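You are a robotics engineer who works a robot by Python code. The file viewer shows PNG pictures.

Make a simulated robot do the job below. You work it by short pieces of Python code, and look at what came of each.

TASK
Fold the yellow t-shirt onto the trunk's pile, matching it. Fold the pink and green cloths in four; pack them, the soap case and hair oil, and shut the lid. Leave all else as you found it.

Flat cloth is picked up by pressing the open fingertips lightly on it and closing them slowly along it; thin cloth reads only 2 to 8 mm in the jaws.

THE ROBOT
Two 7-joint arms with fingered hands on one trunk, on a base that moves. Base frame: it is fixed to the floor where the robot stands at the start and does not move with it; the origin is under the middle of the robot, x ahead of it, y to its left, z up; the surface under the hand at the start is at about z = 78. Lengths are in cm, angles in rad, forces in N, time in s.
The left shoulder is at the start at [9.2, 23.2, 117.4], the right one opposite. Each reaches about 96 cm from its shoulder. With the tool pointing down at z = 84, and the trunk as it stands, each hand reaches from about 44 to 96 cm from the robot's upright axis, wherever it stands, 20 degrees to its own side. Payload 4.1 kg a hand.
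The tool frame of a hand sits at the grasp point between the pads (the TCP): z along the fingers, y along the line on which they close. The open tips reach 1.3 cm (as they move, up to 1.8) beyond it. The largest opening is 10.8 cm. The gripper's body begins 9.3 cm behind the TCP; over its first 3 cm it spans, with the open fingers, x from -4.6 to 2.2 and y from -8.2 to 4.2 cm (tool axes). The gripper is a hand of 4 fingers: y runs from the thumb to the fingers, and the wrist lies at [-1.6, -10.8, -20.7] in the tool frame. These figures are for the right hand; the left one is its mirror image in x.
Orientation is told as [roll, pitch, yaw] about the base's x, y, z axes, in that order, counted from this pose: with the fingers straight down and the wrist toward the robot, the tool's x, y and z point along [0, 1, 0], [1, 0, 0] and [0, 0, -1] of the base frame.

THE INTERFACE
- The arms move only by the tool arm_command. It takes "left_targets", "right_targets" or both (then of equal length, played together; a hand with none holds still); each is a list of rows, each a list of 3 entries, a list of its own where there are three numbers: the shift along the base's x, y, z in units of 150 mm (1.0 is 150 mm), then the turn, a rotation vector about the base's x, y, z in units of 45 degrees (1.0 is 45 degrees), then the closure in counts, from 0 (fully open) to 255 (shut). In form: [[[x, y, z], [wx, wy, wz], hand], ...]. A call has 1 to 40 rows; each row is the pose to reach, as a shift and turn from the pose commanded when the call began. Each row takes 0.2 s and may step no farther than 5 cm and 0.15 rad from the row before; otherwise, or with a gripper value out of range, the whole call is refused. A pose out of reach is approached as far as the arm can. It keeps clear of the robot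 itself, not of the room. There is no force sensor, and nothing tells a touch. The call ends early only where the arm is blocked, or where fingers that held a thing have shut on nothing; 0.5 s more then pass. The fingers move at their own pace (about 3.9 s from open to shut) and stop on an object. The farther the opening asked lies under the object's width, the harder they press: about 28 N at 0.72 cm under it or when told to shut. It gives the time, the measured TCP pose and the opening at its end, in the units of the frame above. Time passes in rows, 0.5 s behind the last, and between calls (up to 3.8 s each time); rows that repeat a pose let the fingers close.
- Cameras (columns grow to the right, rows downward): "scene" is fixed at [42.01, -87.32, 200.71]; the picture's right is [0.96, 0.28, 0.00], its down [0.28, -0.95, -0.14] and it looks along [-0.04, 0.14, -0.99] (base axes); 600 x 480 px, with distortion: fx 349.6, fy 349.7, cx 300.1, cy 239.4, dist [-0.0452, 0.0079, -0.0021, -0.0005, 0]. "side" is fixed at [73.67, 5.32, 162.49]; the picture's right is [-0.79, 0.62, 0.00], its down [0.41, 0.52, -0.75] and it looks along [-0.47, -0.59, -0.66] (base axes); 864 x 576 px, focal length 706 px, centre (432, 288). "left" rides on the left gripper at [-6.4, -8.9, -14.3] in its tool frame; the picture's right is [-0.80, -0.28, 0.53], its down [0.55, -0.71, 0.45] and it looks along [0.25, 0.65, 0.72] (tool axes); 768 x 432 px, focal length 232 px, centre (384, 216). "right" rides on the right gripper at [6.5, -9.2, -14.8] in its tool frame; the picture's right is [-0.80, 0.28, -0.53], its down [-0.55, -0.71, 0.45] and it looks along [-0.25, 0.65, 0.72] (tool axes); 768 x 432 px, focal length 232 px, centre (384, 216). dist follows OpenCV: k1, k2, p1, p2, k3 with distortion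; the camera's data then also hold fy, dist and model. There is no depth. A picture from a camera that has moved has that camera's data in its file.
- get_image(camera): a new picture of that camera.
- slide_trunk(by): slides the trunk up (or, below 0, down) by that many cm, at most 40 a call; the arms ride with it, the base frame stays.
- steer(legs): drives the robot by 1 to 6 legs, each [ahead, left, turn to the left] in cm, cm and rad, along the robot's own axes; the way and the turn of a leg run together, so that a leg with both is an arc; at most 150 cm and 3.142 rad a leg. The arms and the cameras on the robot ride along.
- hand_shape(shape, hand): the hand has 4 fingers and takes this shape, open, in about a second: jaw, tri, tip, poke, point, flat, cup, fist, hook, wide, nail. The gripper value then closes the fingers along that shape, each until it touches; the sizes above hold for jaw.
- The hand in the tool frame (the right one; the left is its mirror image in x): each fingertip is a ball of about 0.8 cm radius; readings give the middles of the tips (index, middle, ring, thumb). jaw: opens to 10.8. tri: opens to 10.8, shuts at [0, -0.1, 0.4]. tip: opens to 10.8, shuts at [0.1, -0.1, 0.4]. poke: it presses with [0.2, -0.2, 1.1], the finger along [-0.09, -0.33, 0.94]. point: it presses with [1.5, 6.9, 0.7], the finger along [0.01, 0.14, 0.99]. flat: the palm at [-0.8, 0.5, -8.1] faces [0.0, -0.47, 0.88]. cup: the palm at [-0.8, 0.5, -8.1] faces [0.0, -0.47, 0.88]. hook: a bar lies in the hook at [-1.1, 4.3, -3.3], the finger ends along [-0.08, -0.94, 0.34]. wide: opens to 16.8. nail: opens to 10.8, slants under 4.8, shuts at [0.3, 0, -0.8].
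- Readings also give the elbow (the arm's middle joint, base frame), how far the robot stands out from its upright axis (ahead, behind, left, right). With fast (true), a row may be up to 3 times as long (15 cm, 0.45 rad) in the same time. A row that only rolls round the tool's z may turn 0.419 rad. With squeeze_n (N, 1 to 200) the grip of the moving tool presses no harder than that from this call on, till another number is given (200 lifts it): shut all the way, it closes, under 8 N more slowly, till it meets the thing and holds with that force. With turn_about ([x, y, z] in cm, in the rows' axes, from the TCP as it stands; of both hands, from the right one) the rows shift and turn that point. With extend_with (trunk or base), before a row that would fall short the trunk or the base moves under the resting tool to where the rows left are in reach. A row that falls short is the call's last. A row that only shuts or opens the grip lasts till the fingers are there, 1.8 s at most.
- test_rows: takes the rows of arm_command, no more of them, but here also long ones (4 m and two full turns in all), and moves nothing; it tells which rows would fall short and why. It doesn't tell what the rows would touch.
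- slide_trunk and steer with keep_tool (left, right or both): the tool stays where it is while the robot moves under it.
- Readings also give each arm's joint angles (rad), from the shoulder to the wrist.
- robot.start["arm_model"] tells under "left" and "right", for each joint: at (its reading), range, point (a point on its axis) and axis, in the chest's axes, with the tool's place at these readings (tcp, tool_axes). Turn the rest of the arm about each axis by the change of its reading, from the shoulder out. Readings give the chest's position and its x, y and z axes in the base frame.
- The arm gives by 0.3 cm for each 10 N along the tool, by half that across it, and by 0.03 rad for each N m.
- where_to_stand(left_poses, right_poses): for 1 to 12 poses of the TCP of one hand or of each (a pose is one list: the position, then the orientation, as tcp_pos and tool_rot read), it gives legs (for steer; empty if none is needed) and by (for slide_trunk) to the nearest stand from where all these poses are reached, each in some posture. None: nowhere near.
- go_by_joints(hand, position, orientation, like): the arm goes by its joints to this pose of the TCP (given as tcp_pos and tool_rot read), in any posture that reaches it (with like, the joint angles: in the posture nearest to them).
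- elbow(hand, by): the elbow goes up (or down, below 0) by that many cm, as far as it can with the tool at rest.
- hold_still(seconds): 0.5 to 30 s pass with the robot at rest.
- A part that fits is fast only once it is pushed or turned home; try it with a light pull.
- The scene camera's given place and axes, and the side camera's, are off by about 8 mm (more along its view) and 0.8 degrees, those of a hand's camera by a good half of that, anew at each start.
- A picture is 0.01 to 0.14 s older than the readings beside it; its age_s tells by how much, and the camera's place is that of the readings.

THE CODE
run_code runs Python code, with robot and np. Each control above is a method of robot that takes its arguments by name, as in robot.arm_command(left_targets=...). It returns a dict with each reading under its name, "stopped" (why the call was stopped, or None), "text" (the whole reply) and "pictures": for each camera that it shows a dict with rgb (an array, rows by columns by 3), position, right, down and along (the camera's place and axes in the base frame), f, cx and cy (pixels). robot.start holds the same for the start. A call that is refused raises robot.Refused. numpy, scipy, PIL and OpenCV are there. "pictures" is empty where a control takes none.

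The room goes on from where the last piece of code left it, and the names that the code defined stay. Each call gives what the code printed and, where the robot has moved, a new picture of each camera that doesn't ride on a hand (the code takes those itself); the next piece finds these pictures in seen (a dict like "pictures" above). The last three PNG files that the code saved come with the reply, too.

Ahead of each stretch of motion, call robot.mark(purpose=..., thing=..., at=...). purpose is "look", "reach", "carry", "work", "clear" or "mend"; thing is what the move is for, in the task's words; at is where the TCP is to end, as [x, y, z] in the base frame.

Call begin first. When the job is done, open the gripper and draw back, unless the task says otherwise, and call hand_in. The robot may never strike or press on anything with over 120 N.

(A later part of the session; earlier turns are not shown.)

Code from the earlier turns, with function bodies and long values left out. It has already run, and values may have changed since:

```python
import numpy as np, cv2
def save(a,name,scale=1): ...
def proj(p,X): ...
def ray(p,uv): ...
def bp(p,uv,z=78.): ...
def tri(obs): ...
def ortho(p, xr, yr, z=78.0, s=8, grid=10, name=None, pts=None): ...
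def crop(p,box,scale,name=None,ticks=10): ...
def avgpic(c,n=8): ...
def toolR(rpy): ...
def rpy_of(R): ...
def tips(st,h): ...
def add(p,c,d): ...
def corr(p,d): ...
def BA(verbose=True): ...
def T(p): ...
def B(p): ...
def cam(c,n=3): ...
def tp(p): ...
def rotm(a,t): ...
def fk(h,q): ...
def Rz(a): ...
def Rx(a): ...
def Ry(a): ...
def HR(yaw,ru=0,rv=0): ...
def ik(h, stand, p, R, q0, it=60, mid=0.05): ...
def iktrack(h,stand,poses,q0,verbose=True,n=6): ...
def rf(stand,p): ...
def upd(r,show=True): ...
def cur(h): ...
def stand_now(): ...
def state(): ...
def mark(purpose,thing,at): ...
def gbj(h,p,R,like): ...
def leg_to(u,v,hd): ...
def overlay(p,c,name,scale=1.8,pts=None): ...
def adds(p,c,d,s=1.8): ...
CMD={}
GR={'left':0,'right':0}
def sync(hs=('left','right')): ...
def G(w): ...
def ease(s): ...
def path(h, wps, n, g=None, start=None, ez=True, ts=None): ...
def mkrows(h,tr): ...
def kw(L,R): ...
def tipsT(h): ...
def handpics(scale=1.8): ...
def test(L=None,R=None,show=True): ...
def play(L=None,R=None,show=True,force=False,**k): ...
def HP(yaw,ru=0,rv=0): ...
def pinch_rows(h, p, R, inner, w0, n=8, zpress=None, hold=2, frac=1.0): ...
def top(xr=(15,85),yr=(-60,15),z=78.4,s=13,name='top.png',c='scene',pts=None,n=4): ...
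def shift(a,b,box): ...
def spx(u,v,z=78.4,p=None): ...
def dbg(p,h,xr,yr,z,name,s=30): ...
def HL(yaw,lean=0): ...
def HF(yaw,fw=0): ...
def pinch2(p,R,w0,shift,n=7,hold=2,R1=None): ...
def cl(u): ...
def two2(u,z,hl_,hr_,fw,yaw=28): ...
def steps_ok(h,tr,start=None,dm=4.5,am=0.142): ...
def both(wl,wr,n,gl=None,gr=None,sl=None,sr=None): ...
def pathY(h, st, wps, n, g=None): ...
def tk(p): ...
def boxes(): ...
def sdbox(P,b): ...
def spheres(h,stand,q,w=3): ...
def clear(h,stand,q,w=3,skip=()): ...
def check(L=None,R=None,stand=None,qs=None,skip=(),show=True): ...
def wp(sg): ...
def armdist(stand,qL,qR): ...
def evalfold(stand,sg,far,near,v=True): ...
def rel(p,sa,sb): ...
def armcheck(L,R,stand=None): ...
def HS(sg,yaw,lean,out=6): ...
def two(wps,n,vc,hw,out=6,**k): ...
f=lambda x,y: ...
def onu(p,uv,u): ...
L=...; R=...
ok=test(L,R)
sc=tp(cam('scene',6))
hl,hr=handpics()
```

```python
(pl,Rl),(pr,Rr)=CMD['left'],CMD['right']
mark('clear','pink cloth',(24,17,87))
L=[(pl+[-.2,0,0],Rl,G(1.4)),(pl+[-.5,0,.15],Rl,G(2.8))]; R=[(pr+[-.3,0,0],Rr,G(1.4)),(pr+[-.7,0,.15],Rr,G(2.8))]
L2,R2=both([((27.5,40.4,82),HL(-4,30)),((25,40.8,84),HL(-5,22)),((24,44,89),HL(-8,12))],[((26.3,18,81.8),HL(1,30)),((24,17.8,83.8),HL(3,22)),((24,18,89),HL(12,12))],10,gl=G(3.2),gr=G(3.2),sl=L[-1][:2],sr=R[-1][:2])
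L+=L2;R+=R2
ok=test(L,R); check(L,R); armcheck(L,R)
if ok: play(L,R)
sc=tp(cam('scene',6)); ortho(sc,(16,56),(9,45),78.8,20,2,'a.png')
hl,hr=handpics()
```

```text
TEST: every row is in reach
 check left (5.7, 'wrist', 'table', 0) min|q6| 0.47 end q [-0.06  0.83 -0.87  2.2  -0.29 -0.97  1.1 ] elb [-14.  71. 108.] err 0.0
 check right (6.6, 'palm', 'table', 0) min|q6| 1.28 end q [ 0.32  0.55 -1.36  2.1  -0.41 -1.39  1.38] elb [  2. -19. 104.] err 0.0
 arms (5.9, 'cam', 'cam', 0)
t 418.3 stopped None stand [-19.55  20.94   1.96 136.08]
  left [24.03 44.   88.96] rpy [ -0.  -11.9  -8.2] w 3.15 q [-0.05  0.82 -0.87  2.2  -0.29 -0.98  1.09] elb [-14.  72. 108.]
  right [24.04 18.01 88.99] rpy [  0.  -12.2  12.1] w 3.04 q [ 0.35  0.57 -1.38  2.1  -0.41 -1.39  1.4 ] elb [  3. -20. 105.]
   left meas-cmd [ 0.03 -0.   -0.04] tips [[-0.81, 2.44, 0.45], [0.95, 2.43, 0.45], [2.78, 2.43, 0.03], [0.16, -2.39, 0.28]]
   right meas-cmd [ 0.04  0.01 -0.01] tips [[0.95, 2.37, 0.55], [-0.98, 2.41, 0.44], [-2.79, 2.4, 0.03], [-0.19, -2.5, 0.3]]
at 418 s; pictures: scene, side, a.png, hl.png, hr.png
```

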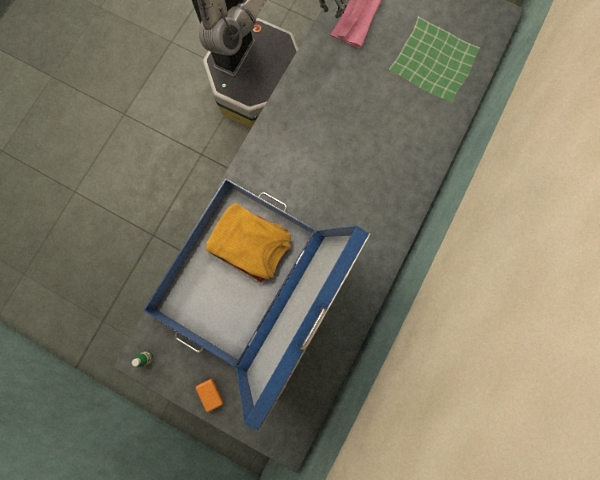

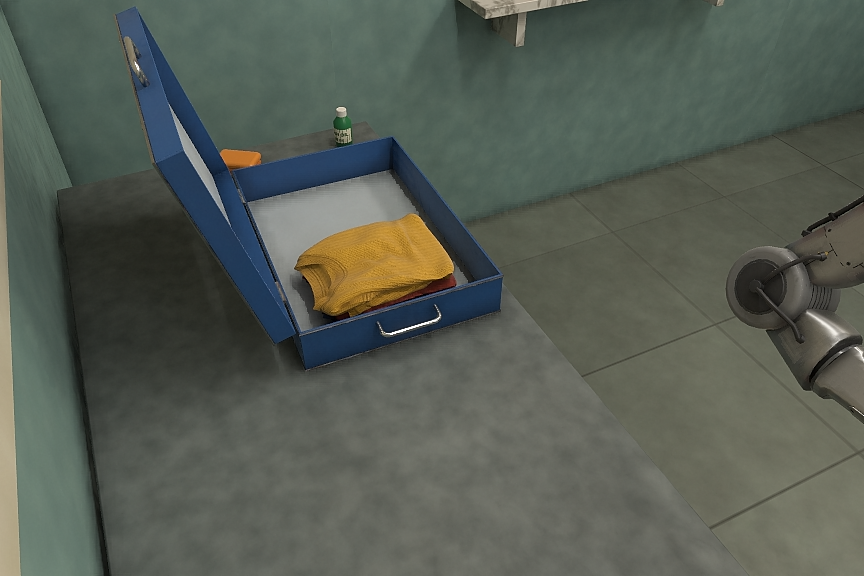

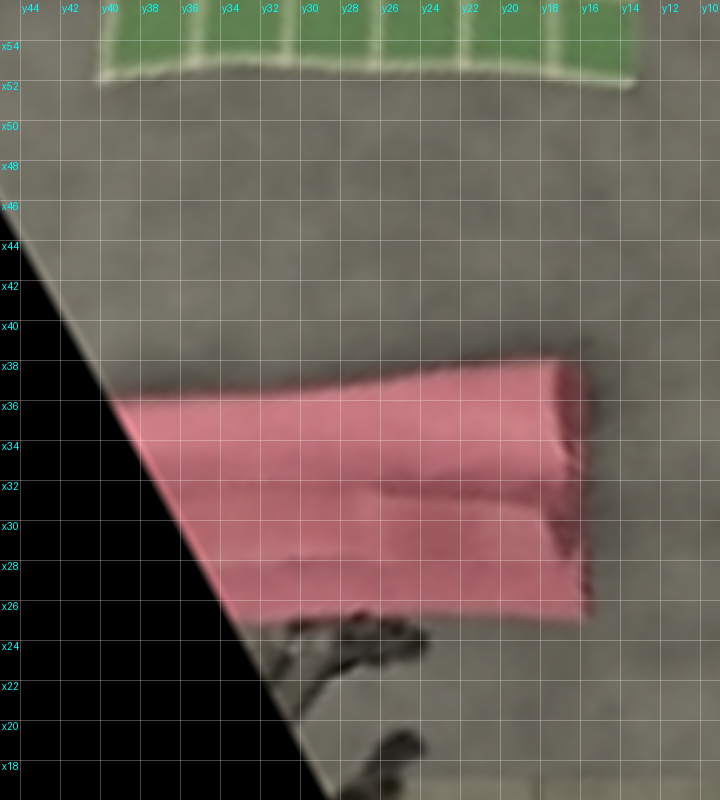

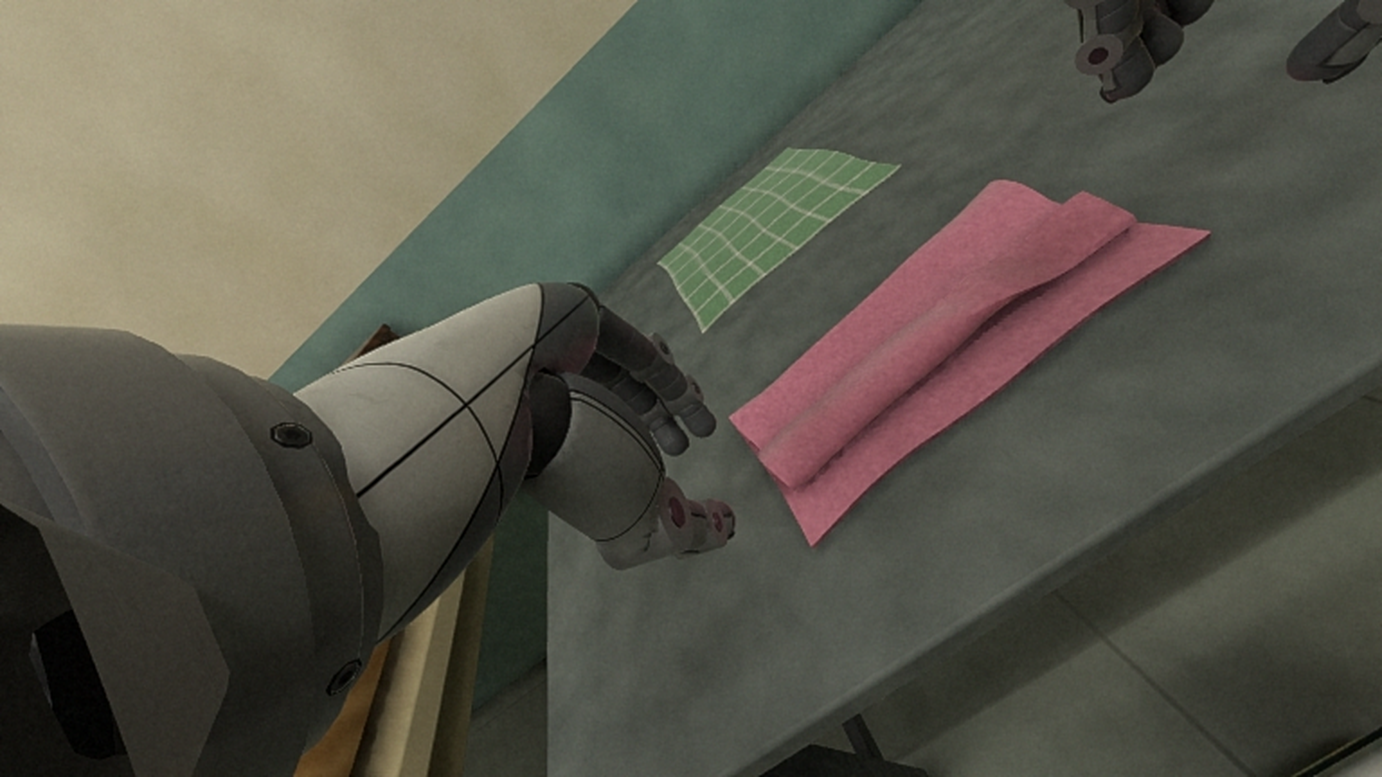

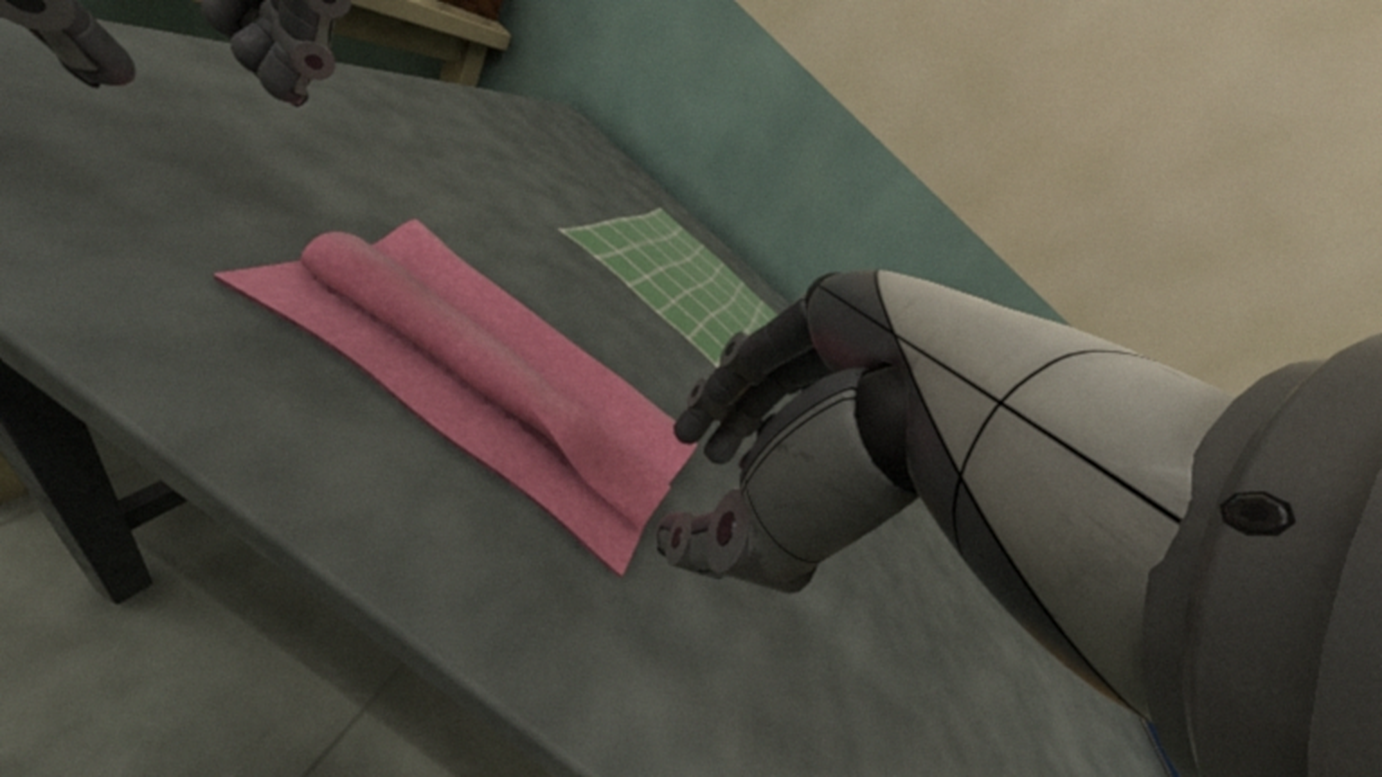

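```python
hl=tp(cam('left',8)); hr=tp(cam('right',8))
def en(p): 
    a=p['rgb'].astype(float); a=np.clip((a-40)*1.8,0,255).astype(np.uint8); return a
crop(en(hl),(390,85,690,315),4.4,'a.png',20); crop(en(hr),(105,105,405,330),4.4,'b.png',20)
sc=tp(cam('scene',12)); crop(en(sc),(320,0,390,55),14,'c.png',10)
```

```text
at 418 s; pictures: a.png, b.png, c.png
```

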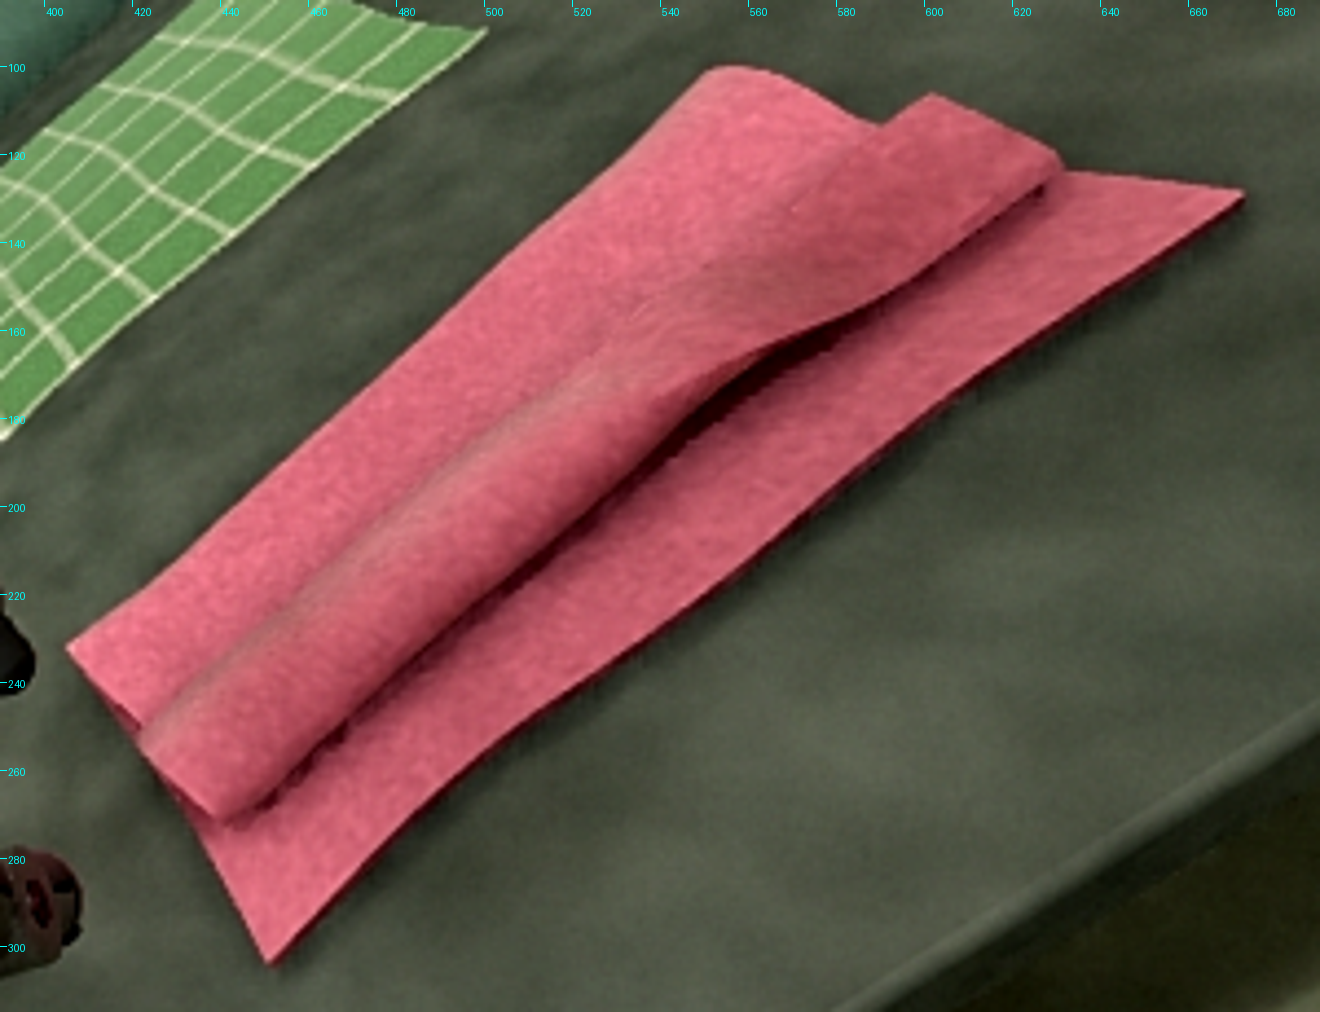

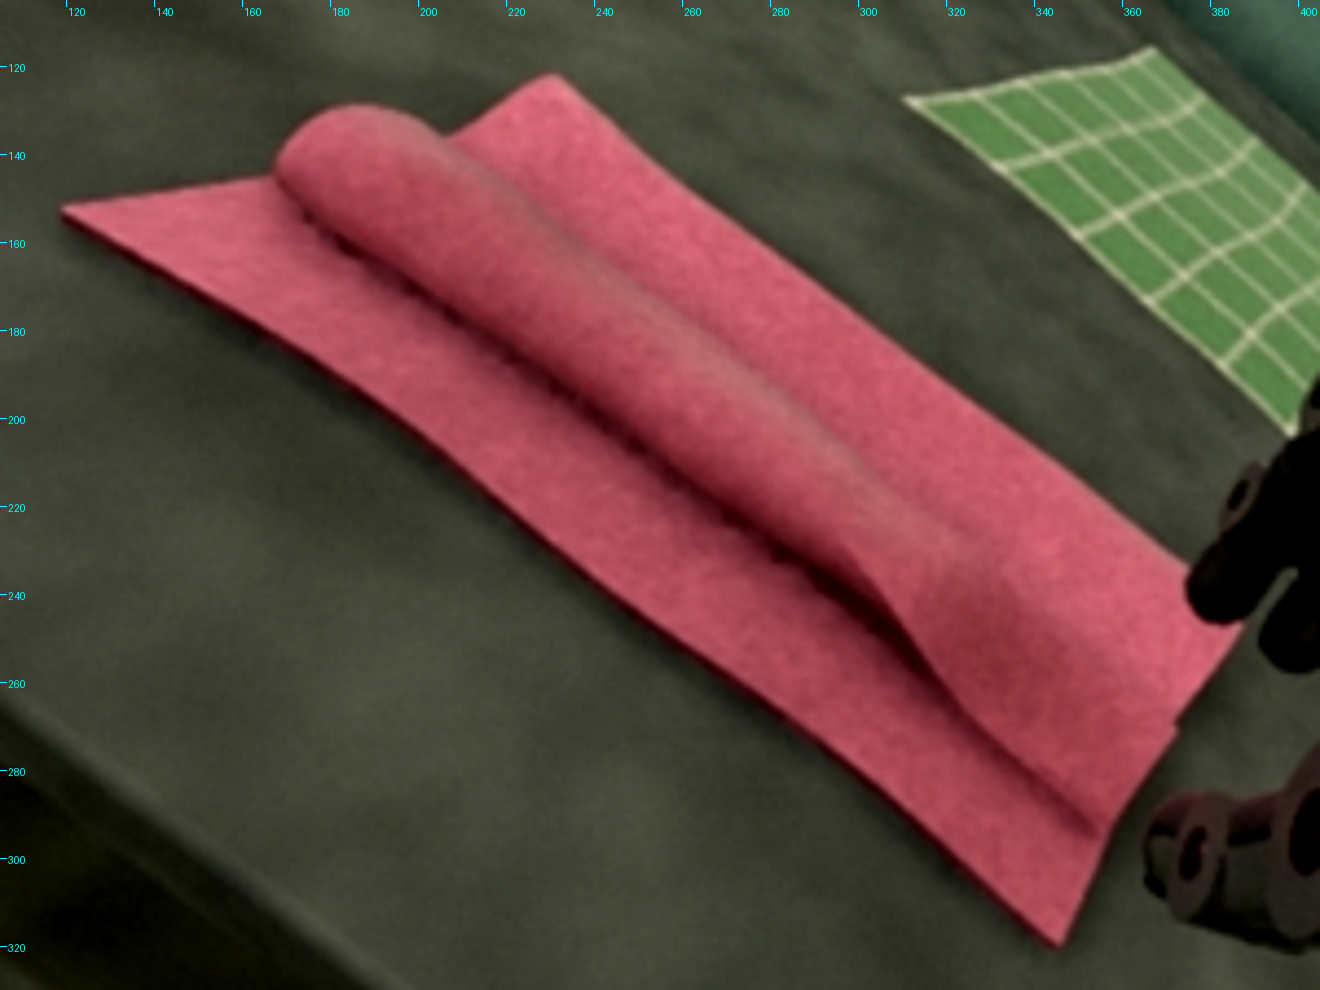

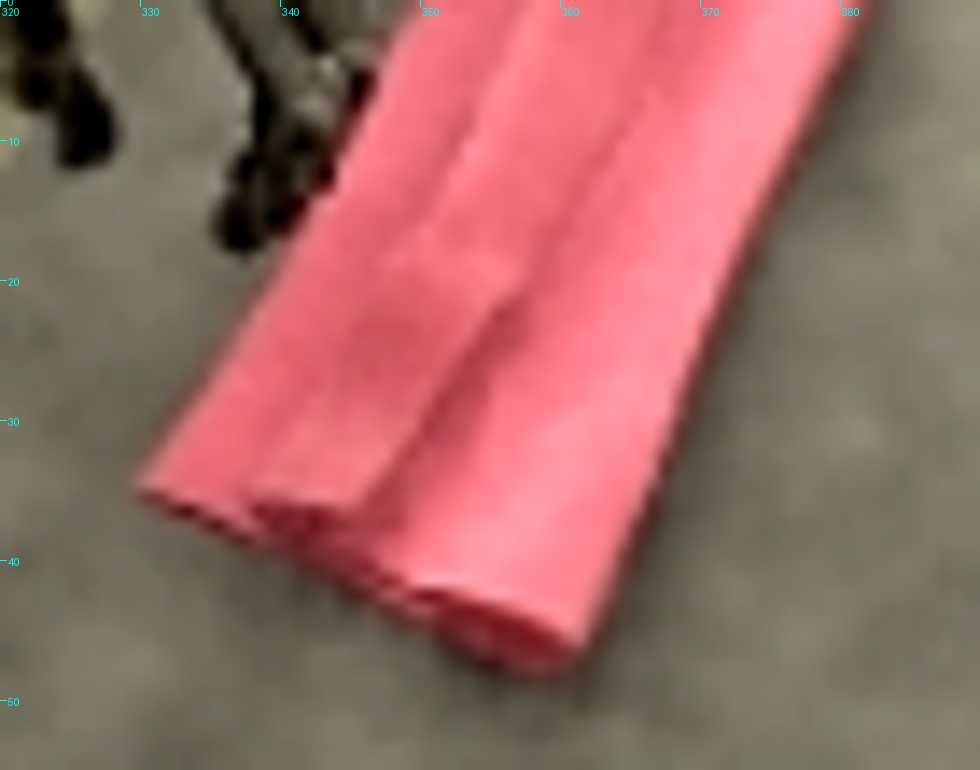

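```python
A=lambda x,y:(390+x/4.4,85+y/4.4); Bq=lambda x,y:(105+x/4.4,105+y/4.4); C=lambda x,y:(320+x/14,y/14)
for n,a,b,c in [('R flap edge',(932,93),(1178,730),(357,505)),('R apex',(1060,158),(1097,835),(250,500)),('L crease',(67,648),(553,73),None),('L flap edge',(138,748),(447,137),None),('L apex',(225,820),(275,170),None),('NL',(268,960),(62,208),None),('NR',(1243,192),(1060,943),(137,487))]:
    print(n,tri([(hl,A(*a)),(hr,Bq(*b))]), tri([(hl,A(*a)),(hr,Bq(*b)),(sc,C(*c))]) if c else '')
print('R crease',tri([(hl,A(715,68)),(sc,C(585,650))]))
# dense stereo along sections
def gray(p): 
    g=p['rgb'].astype(np.float32).mean(2); return g-cv2.GaussianBlur(g,(0,0),4)
gl_,gr_=gray(hl),gray(hr)
def orth(p,g,z,xr=(23,40),yr=(14,45),s=6):
    H=int((xr[1]-xr[0])*s); W=int((yr[1]-yr[0])*s)
    xs=xr[1]-(np.arange(H)+.5)/s; ys=yr[1]-(np.arange(W)+.5)/s
    XX,YY=np.meshgrid(xs,ys,indexing='ij')
    uv=proj(p,np.stack([XX.ravel(),YY.ravel(),np.full(XX.size,z)],-1)).reshape(H,W,2).astype(np.float32)
    return cv2.remap(g,uv[...,0]-.5,uv[...,1]-.5,cv2.INTER_CUBIC)
zs=np.arange(78,82.6,.1); sco=[]
for z in zs:
    a=orth(hl,gl_,z); b=orth(hr,gr_,z); k=lambda x:cv2.GaussianBlur(x,(0,0),sigmaX=9,sigmaY=2.5)
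    sco.append(k(a*b)/np.sqrt(k(a*a)*k(b*b)+1e-3))
Z=zs[np.argmax(sco,0)]
for v in(40,35,30,25,20):
    print(v,[(40-i/6,round(float(Z[i,int((45-v)*6)]),1)) for i in range(12,96,6)])
```

```text
R flap edge (array([31.24, 16.36, 80.3 ]), [0.021083103090702583, 0.021083103090704037]) (array([31.01, 16.58, 80.6 ]), [0.05695197723608269, 0.157559410210286, 0.12900804230008092])
R apex (array([28.03, 16.53, 78.98]), [0.2239675281369233, 0.2239675281369121]) (array([27.98, 16.59, 79.07]), [0.21494418688860933, 0.23630254300553974, 0.029753386979981943])
L crease (array([35.51, 43.04, 79.99]), [0.06734629131560073, 0.06734629131558993]) 
L flap edge (array([32.37, 43.14, 77.98]), [0.1704671405618931, 0.1704671405618895]) 
L apex (array([27.07, 41.95, 79.4 ]), [0.033193056945791936, 0.033193056945790334]) 
NL (array([23.89, 43.14, 78.19]), [0.10310238450839931, 0.10310238450839958]) 
NR (array([25.21, 15.83, 78.28]), [0.03296627176798996, 0.03296627176797921]) (array([25.01, 15.94, 78.51]), [0.14063780962472847, 0.042957779763283126, 0.1305346919719991])
R crease (array([38.25, 16.12, 79.91]), [0.19567538324831327, 0.19567538324831701])
40 [(38.0, 78.8), (37.0, 79.8), (36.0, 80.6), (35.0, 79.6), (34.0, 82.4), (33.0, 79.0), (32.0, 78.9), (31.0, 79.4), (30.0, 80.1), (29.0, 80.3), (28.0, 78.0), (27.0, 78.0), (26.0, 78.1), (25.0, 78.0)]
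35 [(38.0, 78.1), (37.0, 78.4), (36.0, 79.1), (35.0, 79.7), (34.0, 80.5), (33.0, 78.6), (32.0, 79.3), (31.0, 79.8), (30.0, 78.0), (29.0, 78.0), (28.0, 78.1), (27.0, 78.1), (26.0, 78.4), (25.0, 80.0)]
30 [(38.0, 79.6), (37.0, 78.7), (36.0, 79.4), (35.0, 80.3), (34.0, 78.0), (33.0, 78.6), (32.0, 78.8), (31.0, 80.1), (30.0, 81.1), (29.0, 78.0), (28.0, 79.2), (27.0, 78.2), (26.0, 78.3), (25.0, 78.0)]
25 [(38.0, 79.0), (37.0, 79.3), (36.0, 79.8), (35.0, 80.7), (34.0, 78.7), (33.0, 82.4), (32.0, 80.1), (31.0, 78.5), (30.0, 79.4), (29.0, 80.3), (28.0, 80.0), (27.0, 80.2), (26.0, 78.1), (25.0, 78.0)]
20 [(38.0, 80.3), (37.0, 81.2), (36.0, 82.1), (35.0, 79.2), (34.0, 78.9), (33.0, 79.0), (32.0, 79.5), (31.0, 79.9), (30.0, 79.7), (29.0, 79.3), (28.0, 79.5), (27.0, 78.3), (26.0, 78.4), (25.0, 79.7)]
at 418 s; pictures: none, as the robot has not moved
```

```python
def attip(tip,R,w): return (np.array(tip,float)-R@np.array((0,w/2+.8,.42)),R)
mark('mend','pink cloth: turn the curled edge back',(27.5,20.3,81))
RLp=HS(1,22,-14,5)
L,R=both([((31,37,86),HS(1,15,-4,3)),((33.9,34.5,82),RLp),((34,34.3,79.75),RLp)],
         [attip((32.5,19.8,85.5),HL(4,-10),5),attip((32.7,20.3,82),HL(2,-20),5),attip((32.4,20.3,80.05),HL(2,-22),5)],12,gl=G(0.3),gr=G(5))
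_,R2=both(None,[attip((31.2,20.3,79.75),HL(2,-22),5),attip((30.3,20.3,80.4),HL(2,-22),5)],5,gr=G(5),sr=R[-1][:2])
R+=R2; L+=[L[-1]]*len(R2)
ok=test(L,R); check(L,R); armcheck(L,R)
if ok: play(L,R)
sc=tp(cam('scene',6)); ortho(sc,(16,56),(9,45),78.8,20,2,'a.png')
hl,hr=handpics()
```

```text
TEST: every row is in reach
 check left (7.4, 'palm', 'table', 11) min|q6| 1.00 end q [ 0.48  0.61 -1.08  1.72  0.48 -1.03  0.75] elb [  6.  64. 108.] err 0.0
 check right (8.8, 'palm', 'table', 13) min|q6| 1.41 end q [ 0.5   0.36 -1.15  1.78  0.35 -1.54  1.29] elb [  9. -12. 105.] err 0.0
 arms (0.8, 'cam', 'cam', 10)
t 422.0 stopped None stand [-19.55  20.94   1.96 136.06]
  left [34.15 34.29 79.97] rpy [ -4.7  11.7 -23.1] w 0.15 q [ 0.48  0.6  -1.06  1.73  0.47 -1.04  0.74] elb [  5.  64. 108.]
  right [27.42 20.13 82.  ] rpy [ 0.1 21.9  2. ] w 4.62 q [ 0.5   0.37 -1.15  1.8   0.34 -1.54  1.29] elb [  9. -12. 105.]
   left meas-cmd [ 0.15 -0.01  0.22] tips [[-0.95, 0.77, 0.38], [1.06, 0.86, 0.47], [2.76, 1.05, 0.01], [-0.1, -1.09, 0.53]]
   right meas-cmd [ 0.02 -0.07 -0.03] tips [[0.9, 3.18, 0.46], [-0.99, 3.17, 0.5], [-2.8, 3.34, -0.03], [-0.27, -3.22, 0.29]]
at 422 s; pictures: scene, side, a.png, hl.png, hr.png
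```

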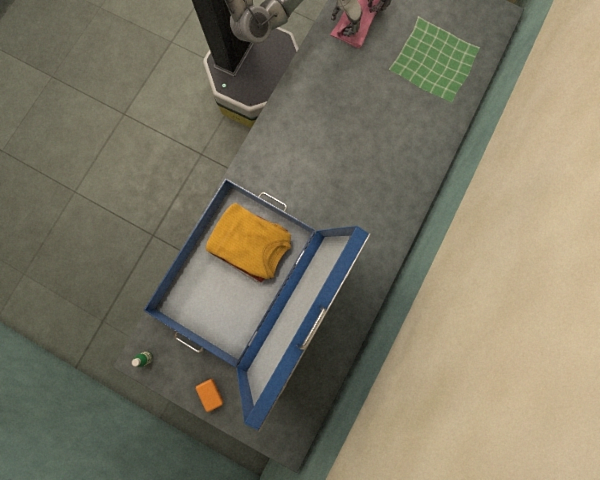

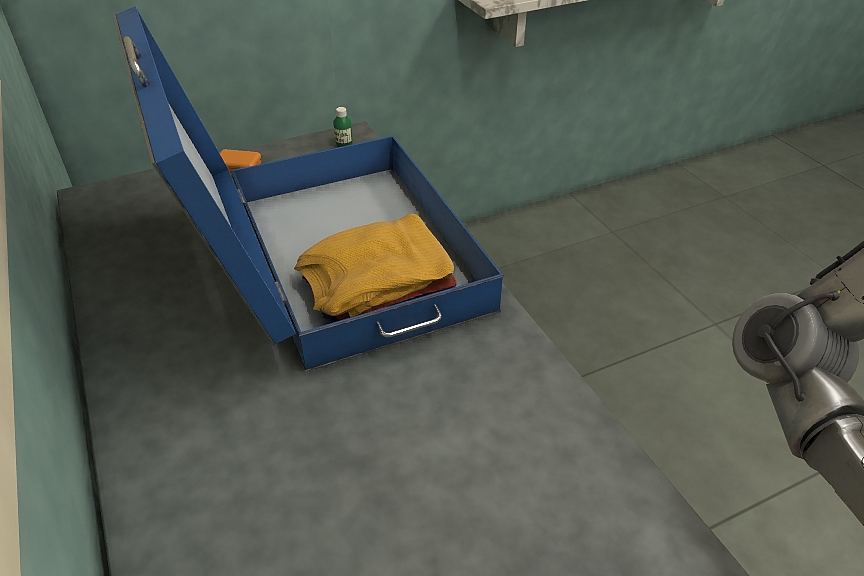

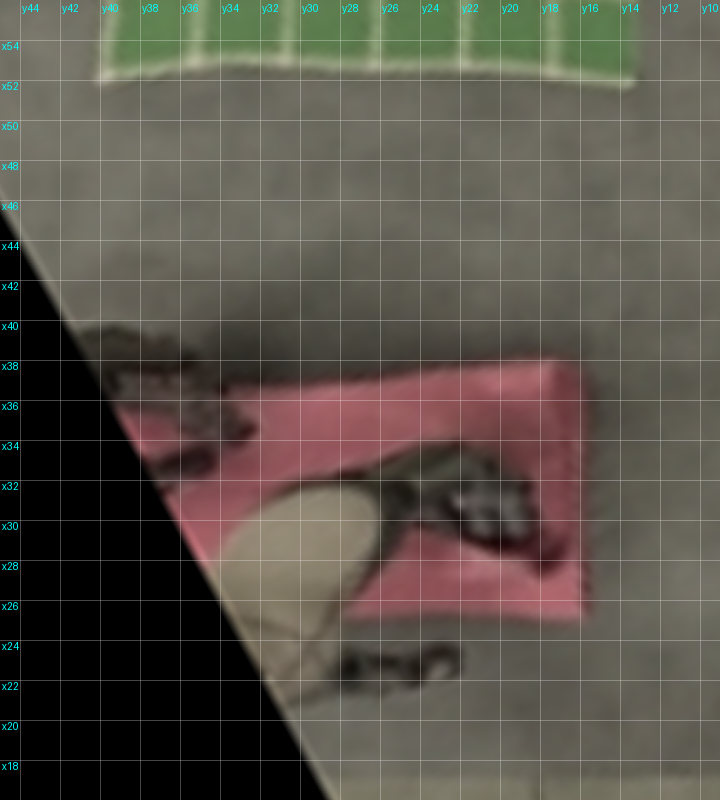

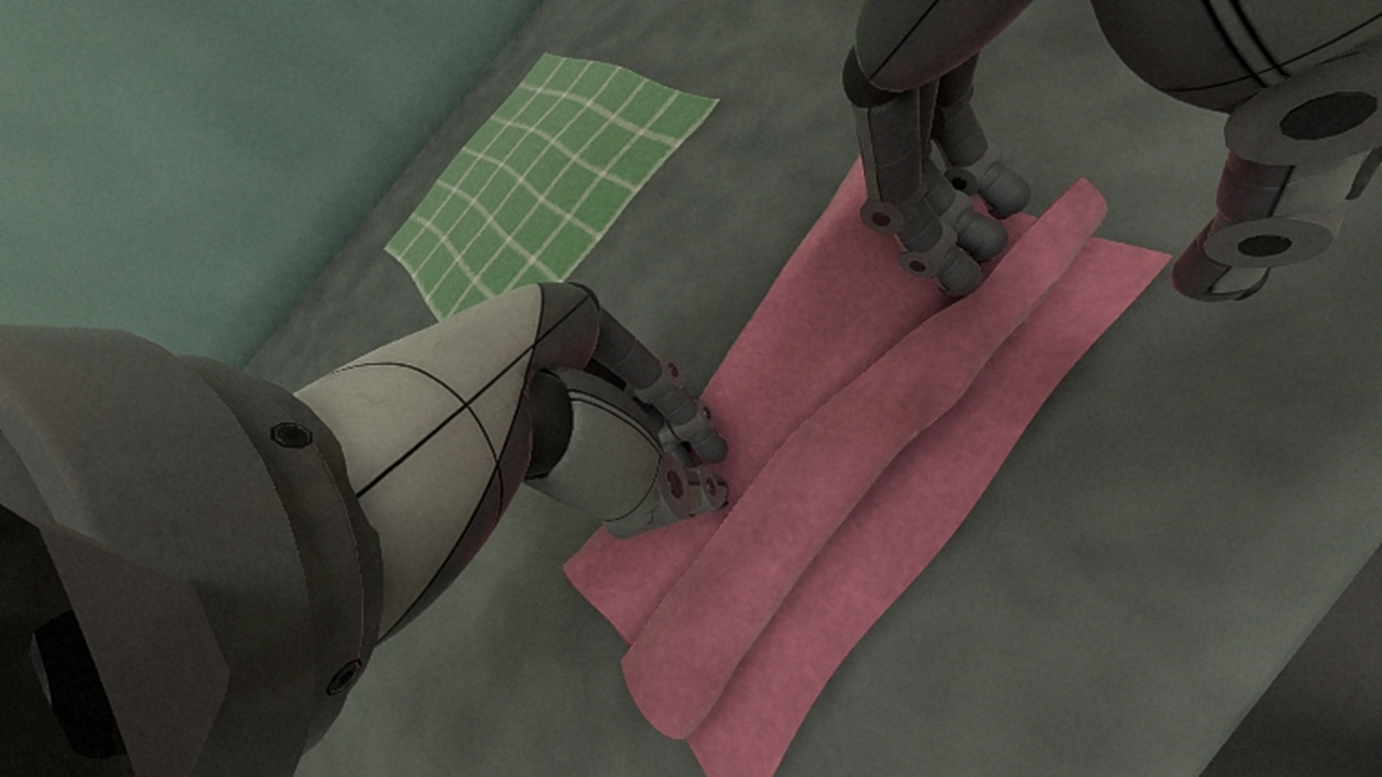

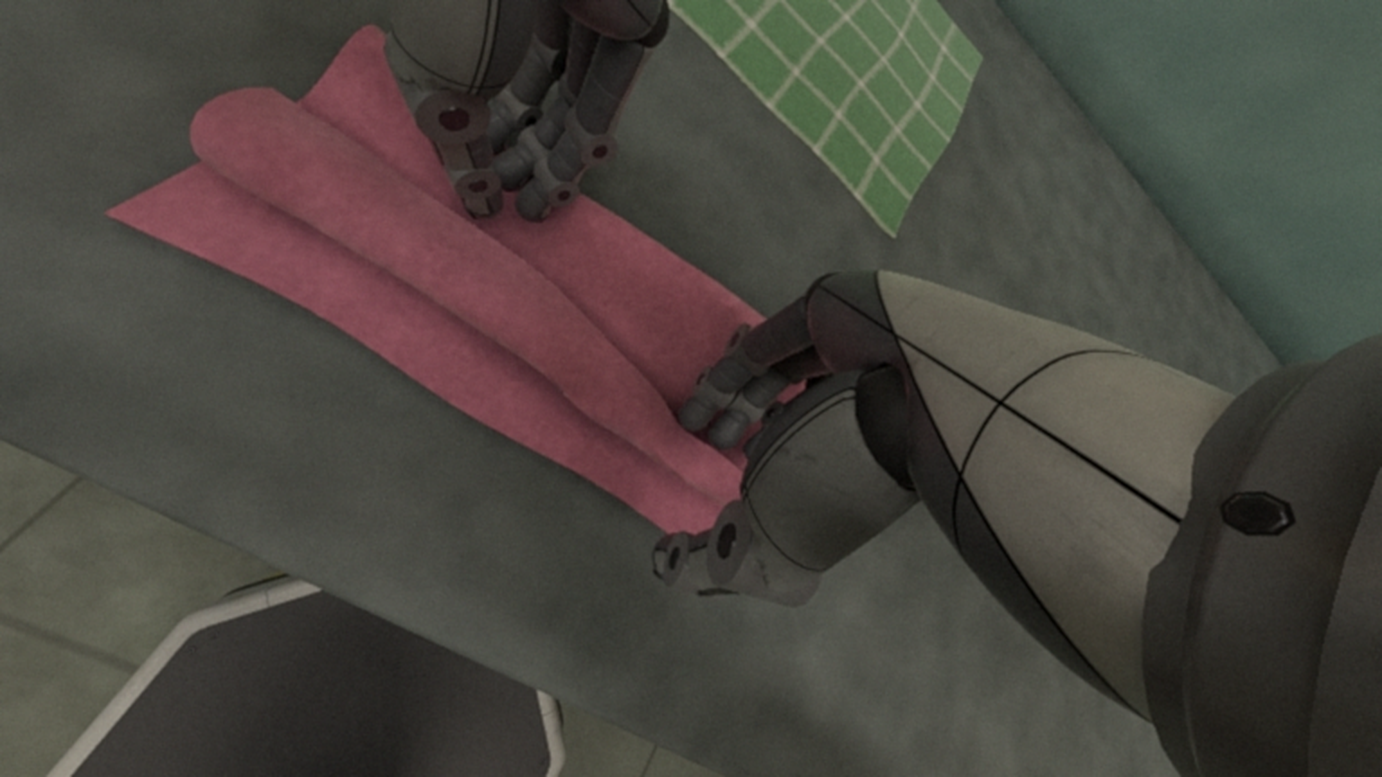

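```python
_,R=both(None,[attip((28.9,20.2,80.8),HL(6,-20),5),attip((27.2,20.1,80.9),HL(8,-17),5),attip((25.9,20.0,80.4),HL(10,-13),5),attip((25.2,19.9,79.8),HL(10,-10),5)],9,gr=G(5))
L=[CMD['left']+(GR['left'],)]*len(R)
ok=test(L,R); check(L,R); w=armcheck(L,R)
if ok and w[0]>0.5: play(L,R)
sc=tp(cam('scene',6)); ortho(sc,(16,56),(9,45),78.8,20,2,'a.png')
hl,hr=handpics()
```

```text
TEST: every row is in reach
 check left (7.4, 'palm', 'table', 0) min|q6| 1.04 end q [ 0.47  0.6  -1.07  1.72  0.48 -1.04  0.74] elb [  6.  63. 108.] err 0.0
 check right (8.6, 'palm', 'table', 8) min|q6| 1.43 end q [ 0.38  0.45 -1.31  1.93  0.01 -1.43  1.32] elb [  5. -15. 103.] err 0.0
 arms (1.8, 'cam', 'cam', 0)
t 424.4 stopped None stand [-19.55  20.94   1.96 136.15]
  left [34.13 34.28 79.98] rpy [ -4.6  11.7 -23. ] w 0.27 q [ 0.48  0.6  -1.06  1.72  0.47 -1.04  0.74] elb [  5.  63. 108.]
  right [22.05 19.37 80.79] rpy [ 0.1 10.1 10. ] w 4.62 q [ 0.37  0.46 -1.31  1.93  0.01 -1.43  1.31] elb [  4. -15. 103.]
   left meas-cmd [ 0.13 -0.02  0.23] tips [[-0.87, 0.93, 0.35], [0.98, 0.89, 0.38], [2.76, 1.05, 0.01], [-0.1, -1.09, 0.53]]
   right meas-cmd [-0.02  0.02  0.  ] tips [[0.9, 3.18, 0.46], [-0.99, 3.17, 0.5], [-2.8, 3.34, -0.03], [-0.27, -3.22, 0.29]]
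at 424 s; pictures: scene, side, a.png, hl.png, hr.png
```

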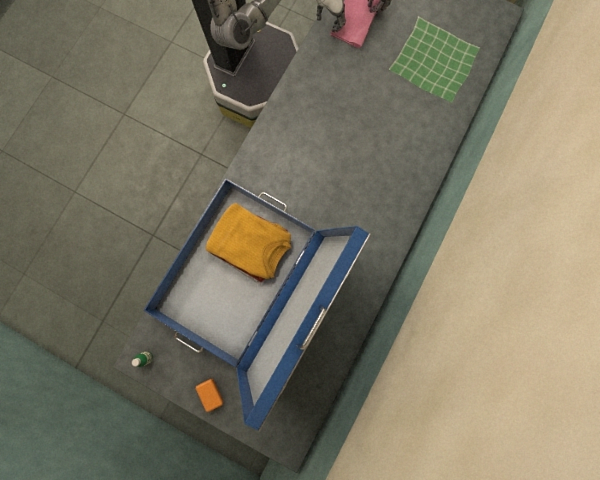

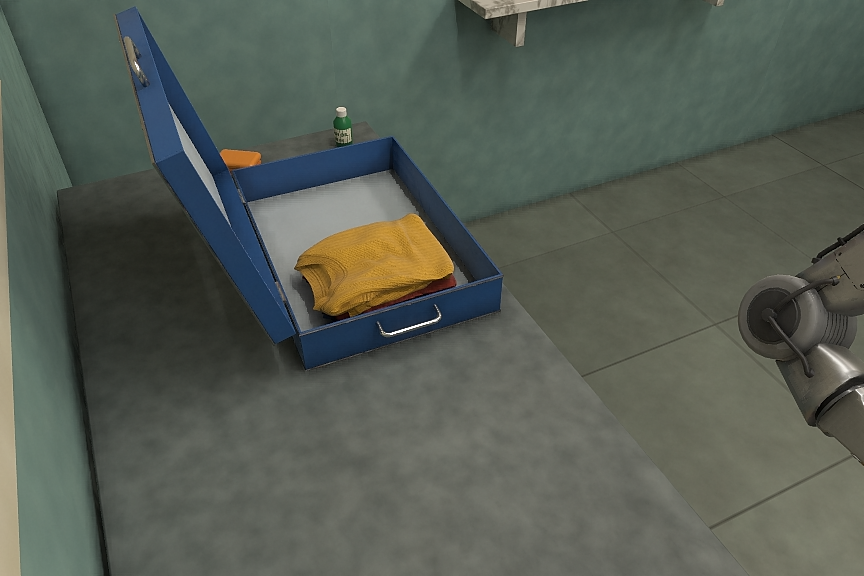

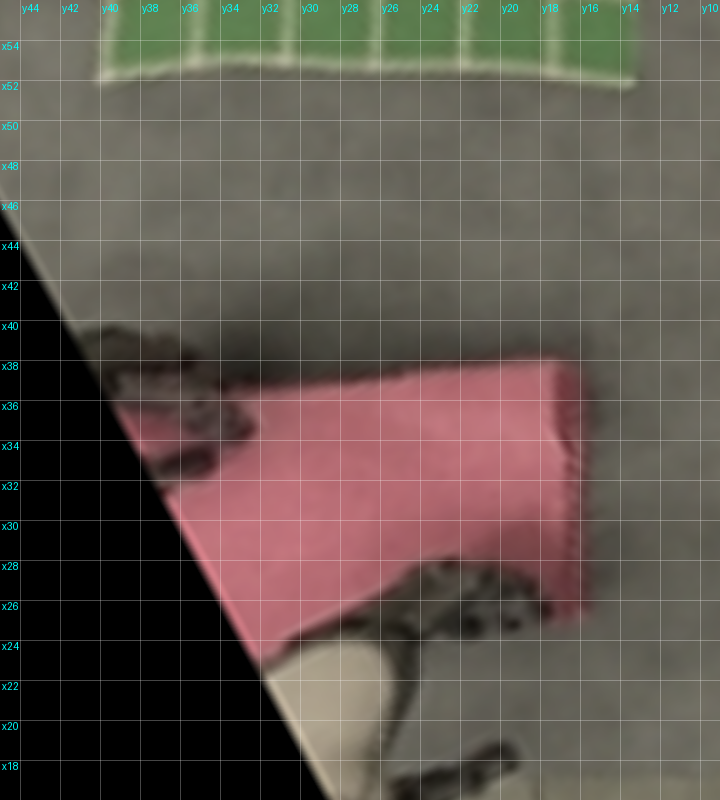

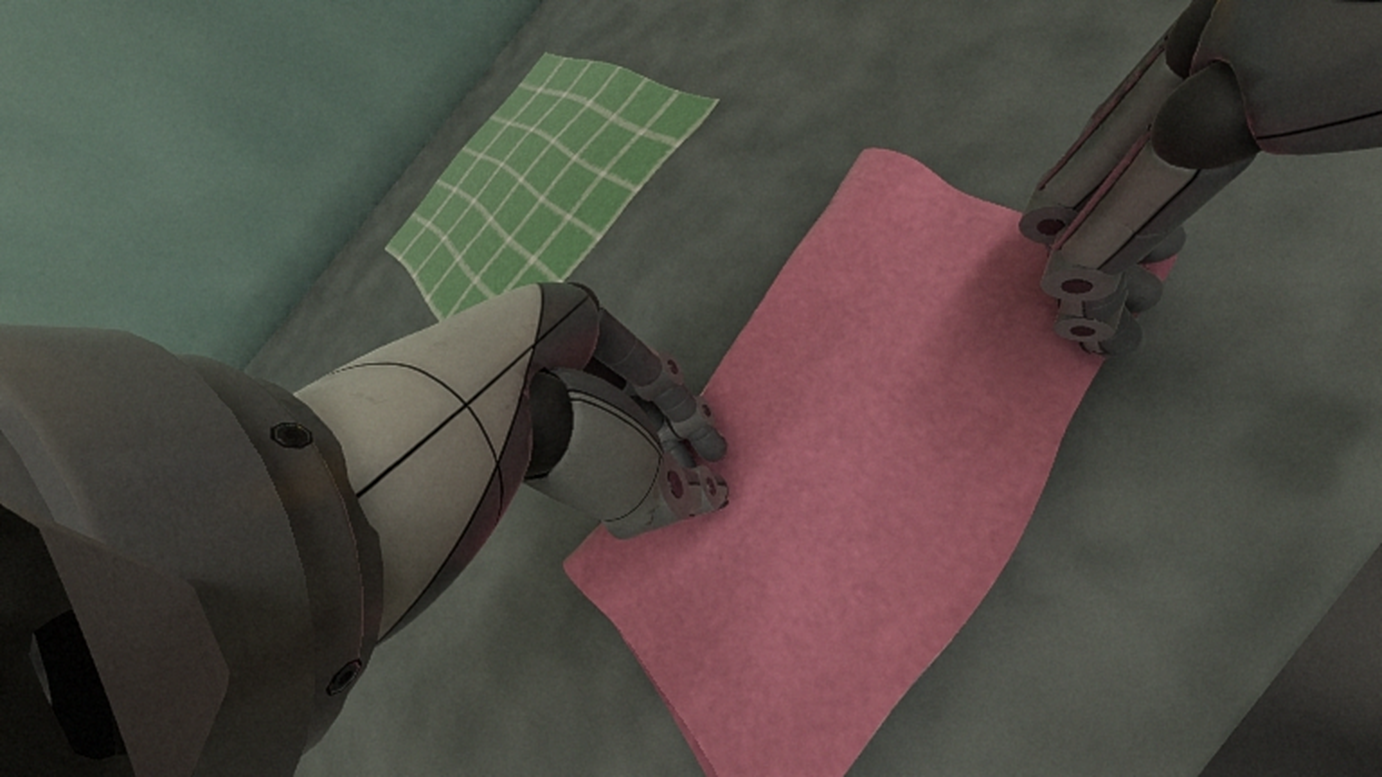

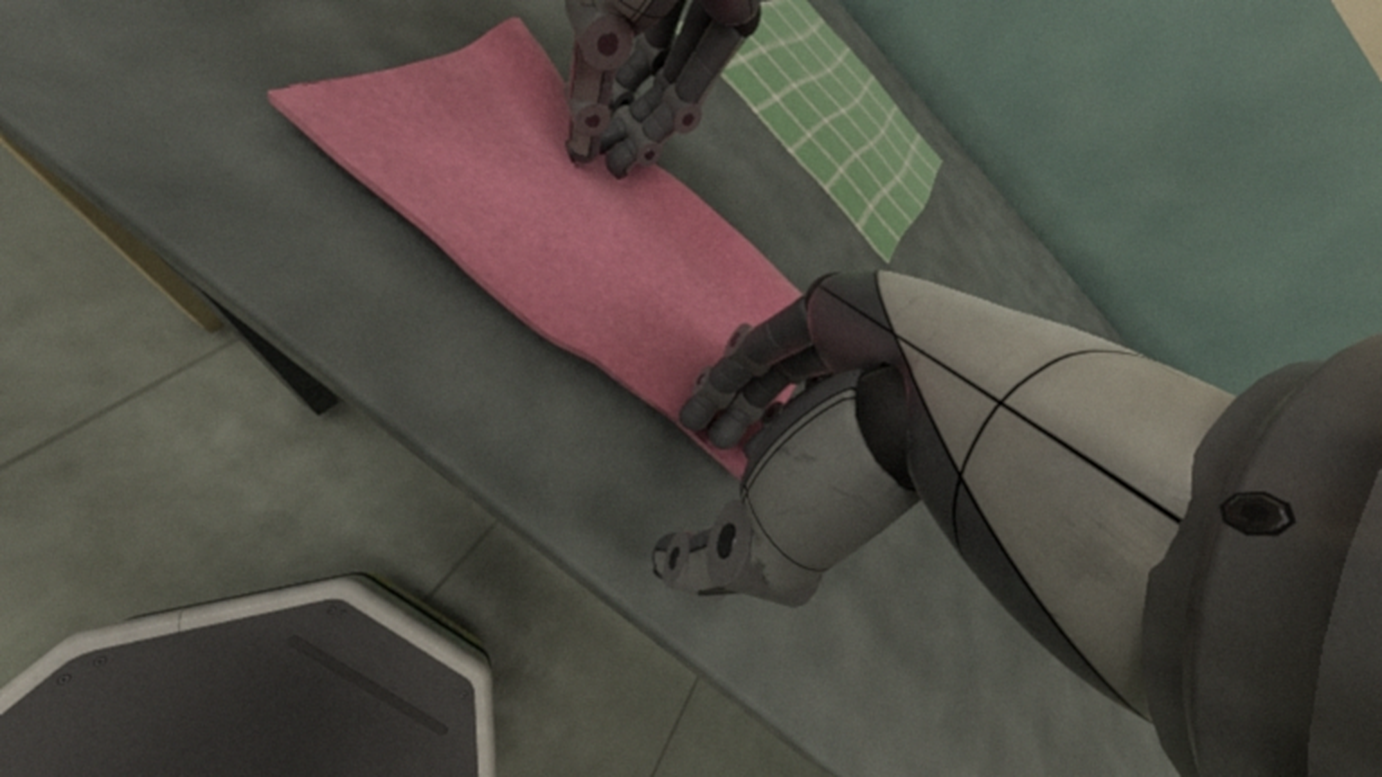

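```python
print('NL top',bp(hr,f(270,93),78.7),'crease L',bp(hr,f(517,18),79.8))
mark('reach','pink cloth: left end',(29.5,39.6,79.6))
L,R=both([((33.5,36,84),HS(1,20,-8,5)),((30,46,89),HS(1,12,4,3)),((27,52,90),HS(1,8,8,0))],
         [((22.3,19.5,83.5),HL(14,-8)),((25,25,86),HL(45,-3)),((28.8,36.5,85),HL(80,0)),((29.5,39.4,83),HL(88,0))],16,gl=G(3),gr=G(3.8))
ok=test(L,R); check(L,R); w=armcheck(L,R)
if ok and w[0]>1.5: play(L,R)
hl,hr=handpics()
dbg(hl,'right',(18,42),(12,48),78.8,'a.png',26)
```

```text
NL top [23.52 42.73 78.7 ] crease L [36.58 42.27 79.8 ]
TEST: every row is in reach
 check left (8.0, 'palm', 'table', 0) min|q6| 0.87 end q [-0.04  0.98 -0.73  2.17  0.   -0.87  1.01] elb [-13.  76. 113.] err 0.0
 check right (9.7, 'palm', 'table', 0) min|q6| 0.52 end q [ 1.05  0.24 -1.67  1.48  0.95 -0.52  0.17] elb [ 23.  -2. 118.] err 0.0
 arms (6.4, 'finger', 'finger', 15)
t 428.5 stopped None stand [-19.55  20.94   1.96 136.08]
  left [27.02 52.06 89.94] rpy [-0.3 -7.9 -7.9] w 3.13 q [-0.03  0.98 -0.73  2.17 -0.   -0.88  1.02] elb [-13.  76. 113.]
  right [29.55 39.47 82.98] rpy [ 0.2  0.1 87.9] w 3.65 q [ 1.05  0.25 -1.66  1.49  0.95 -0.53  0.16] elb [ 23.  -2. 117.]
   left meas-cmd [ 0.02  0.06 -0.06] tips [[-0.7, 2.26, 0.42], [0.95, 2.35, 0.37], [2.79, 2.27, -0.09], [0.09, -2.39, 0.35]]
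   right meas-cmd [ 0.05  0.07 -0.02] tips [[0.87, 2.67, 0.47], [-1.09, 2.65, 0.3], [-2.78, 2.68, 0.0], [-0.11, -2.67, 0.34]]
at 429 s; pictures: scene, side, hl.png, hr.png, a.png
```

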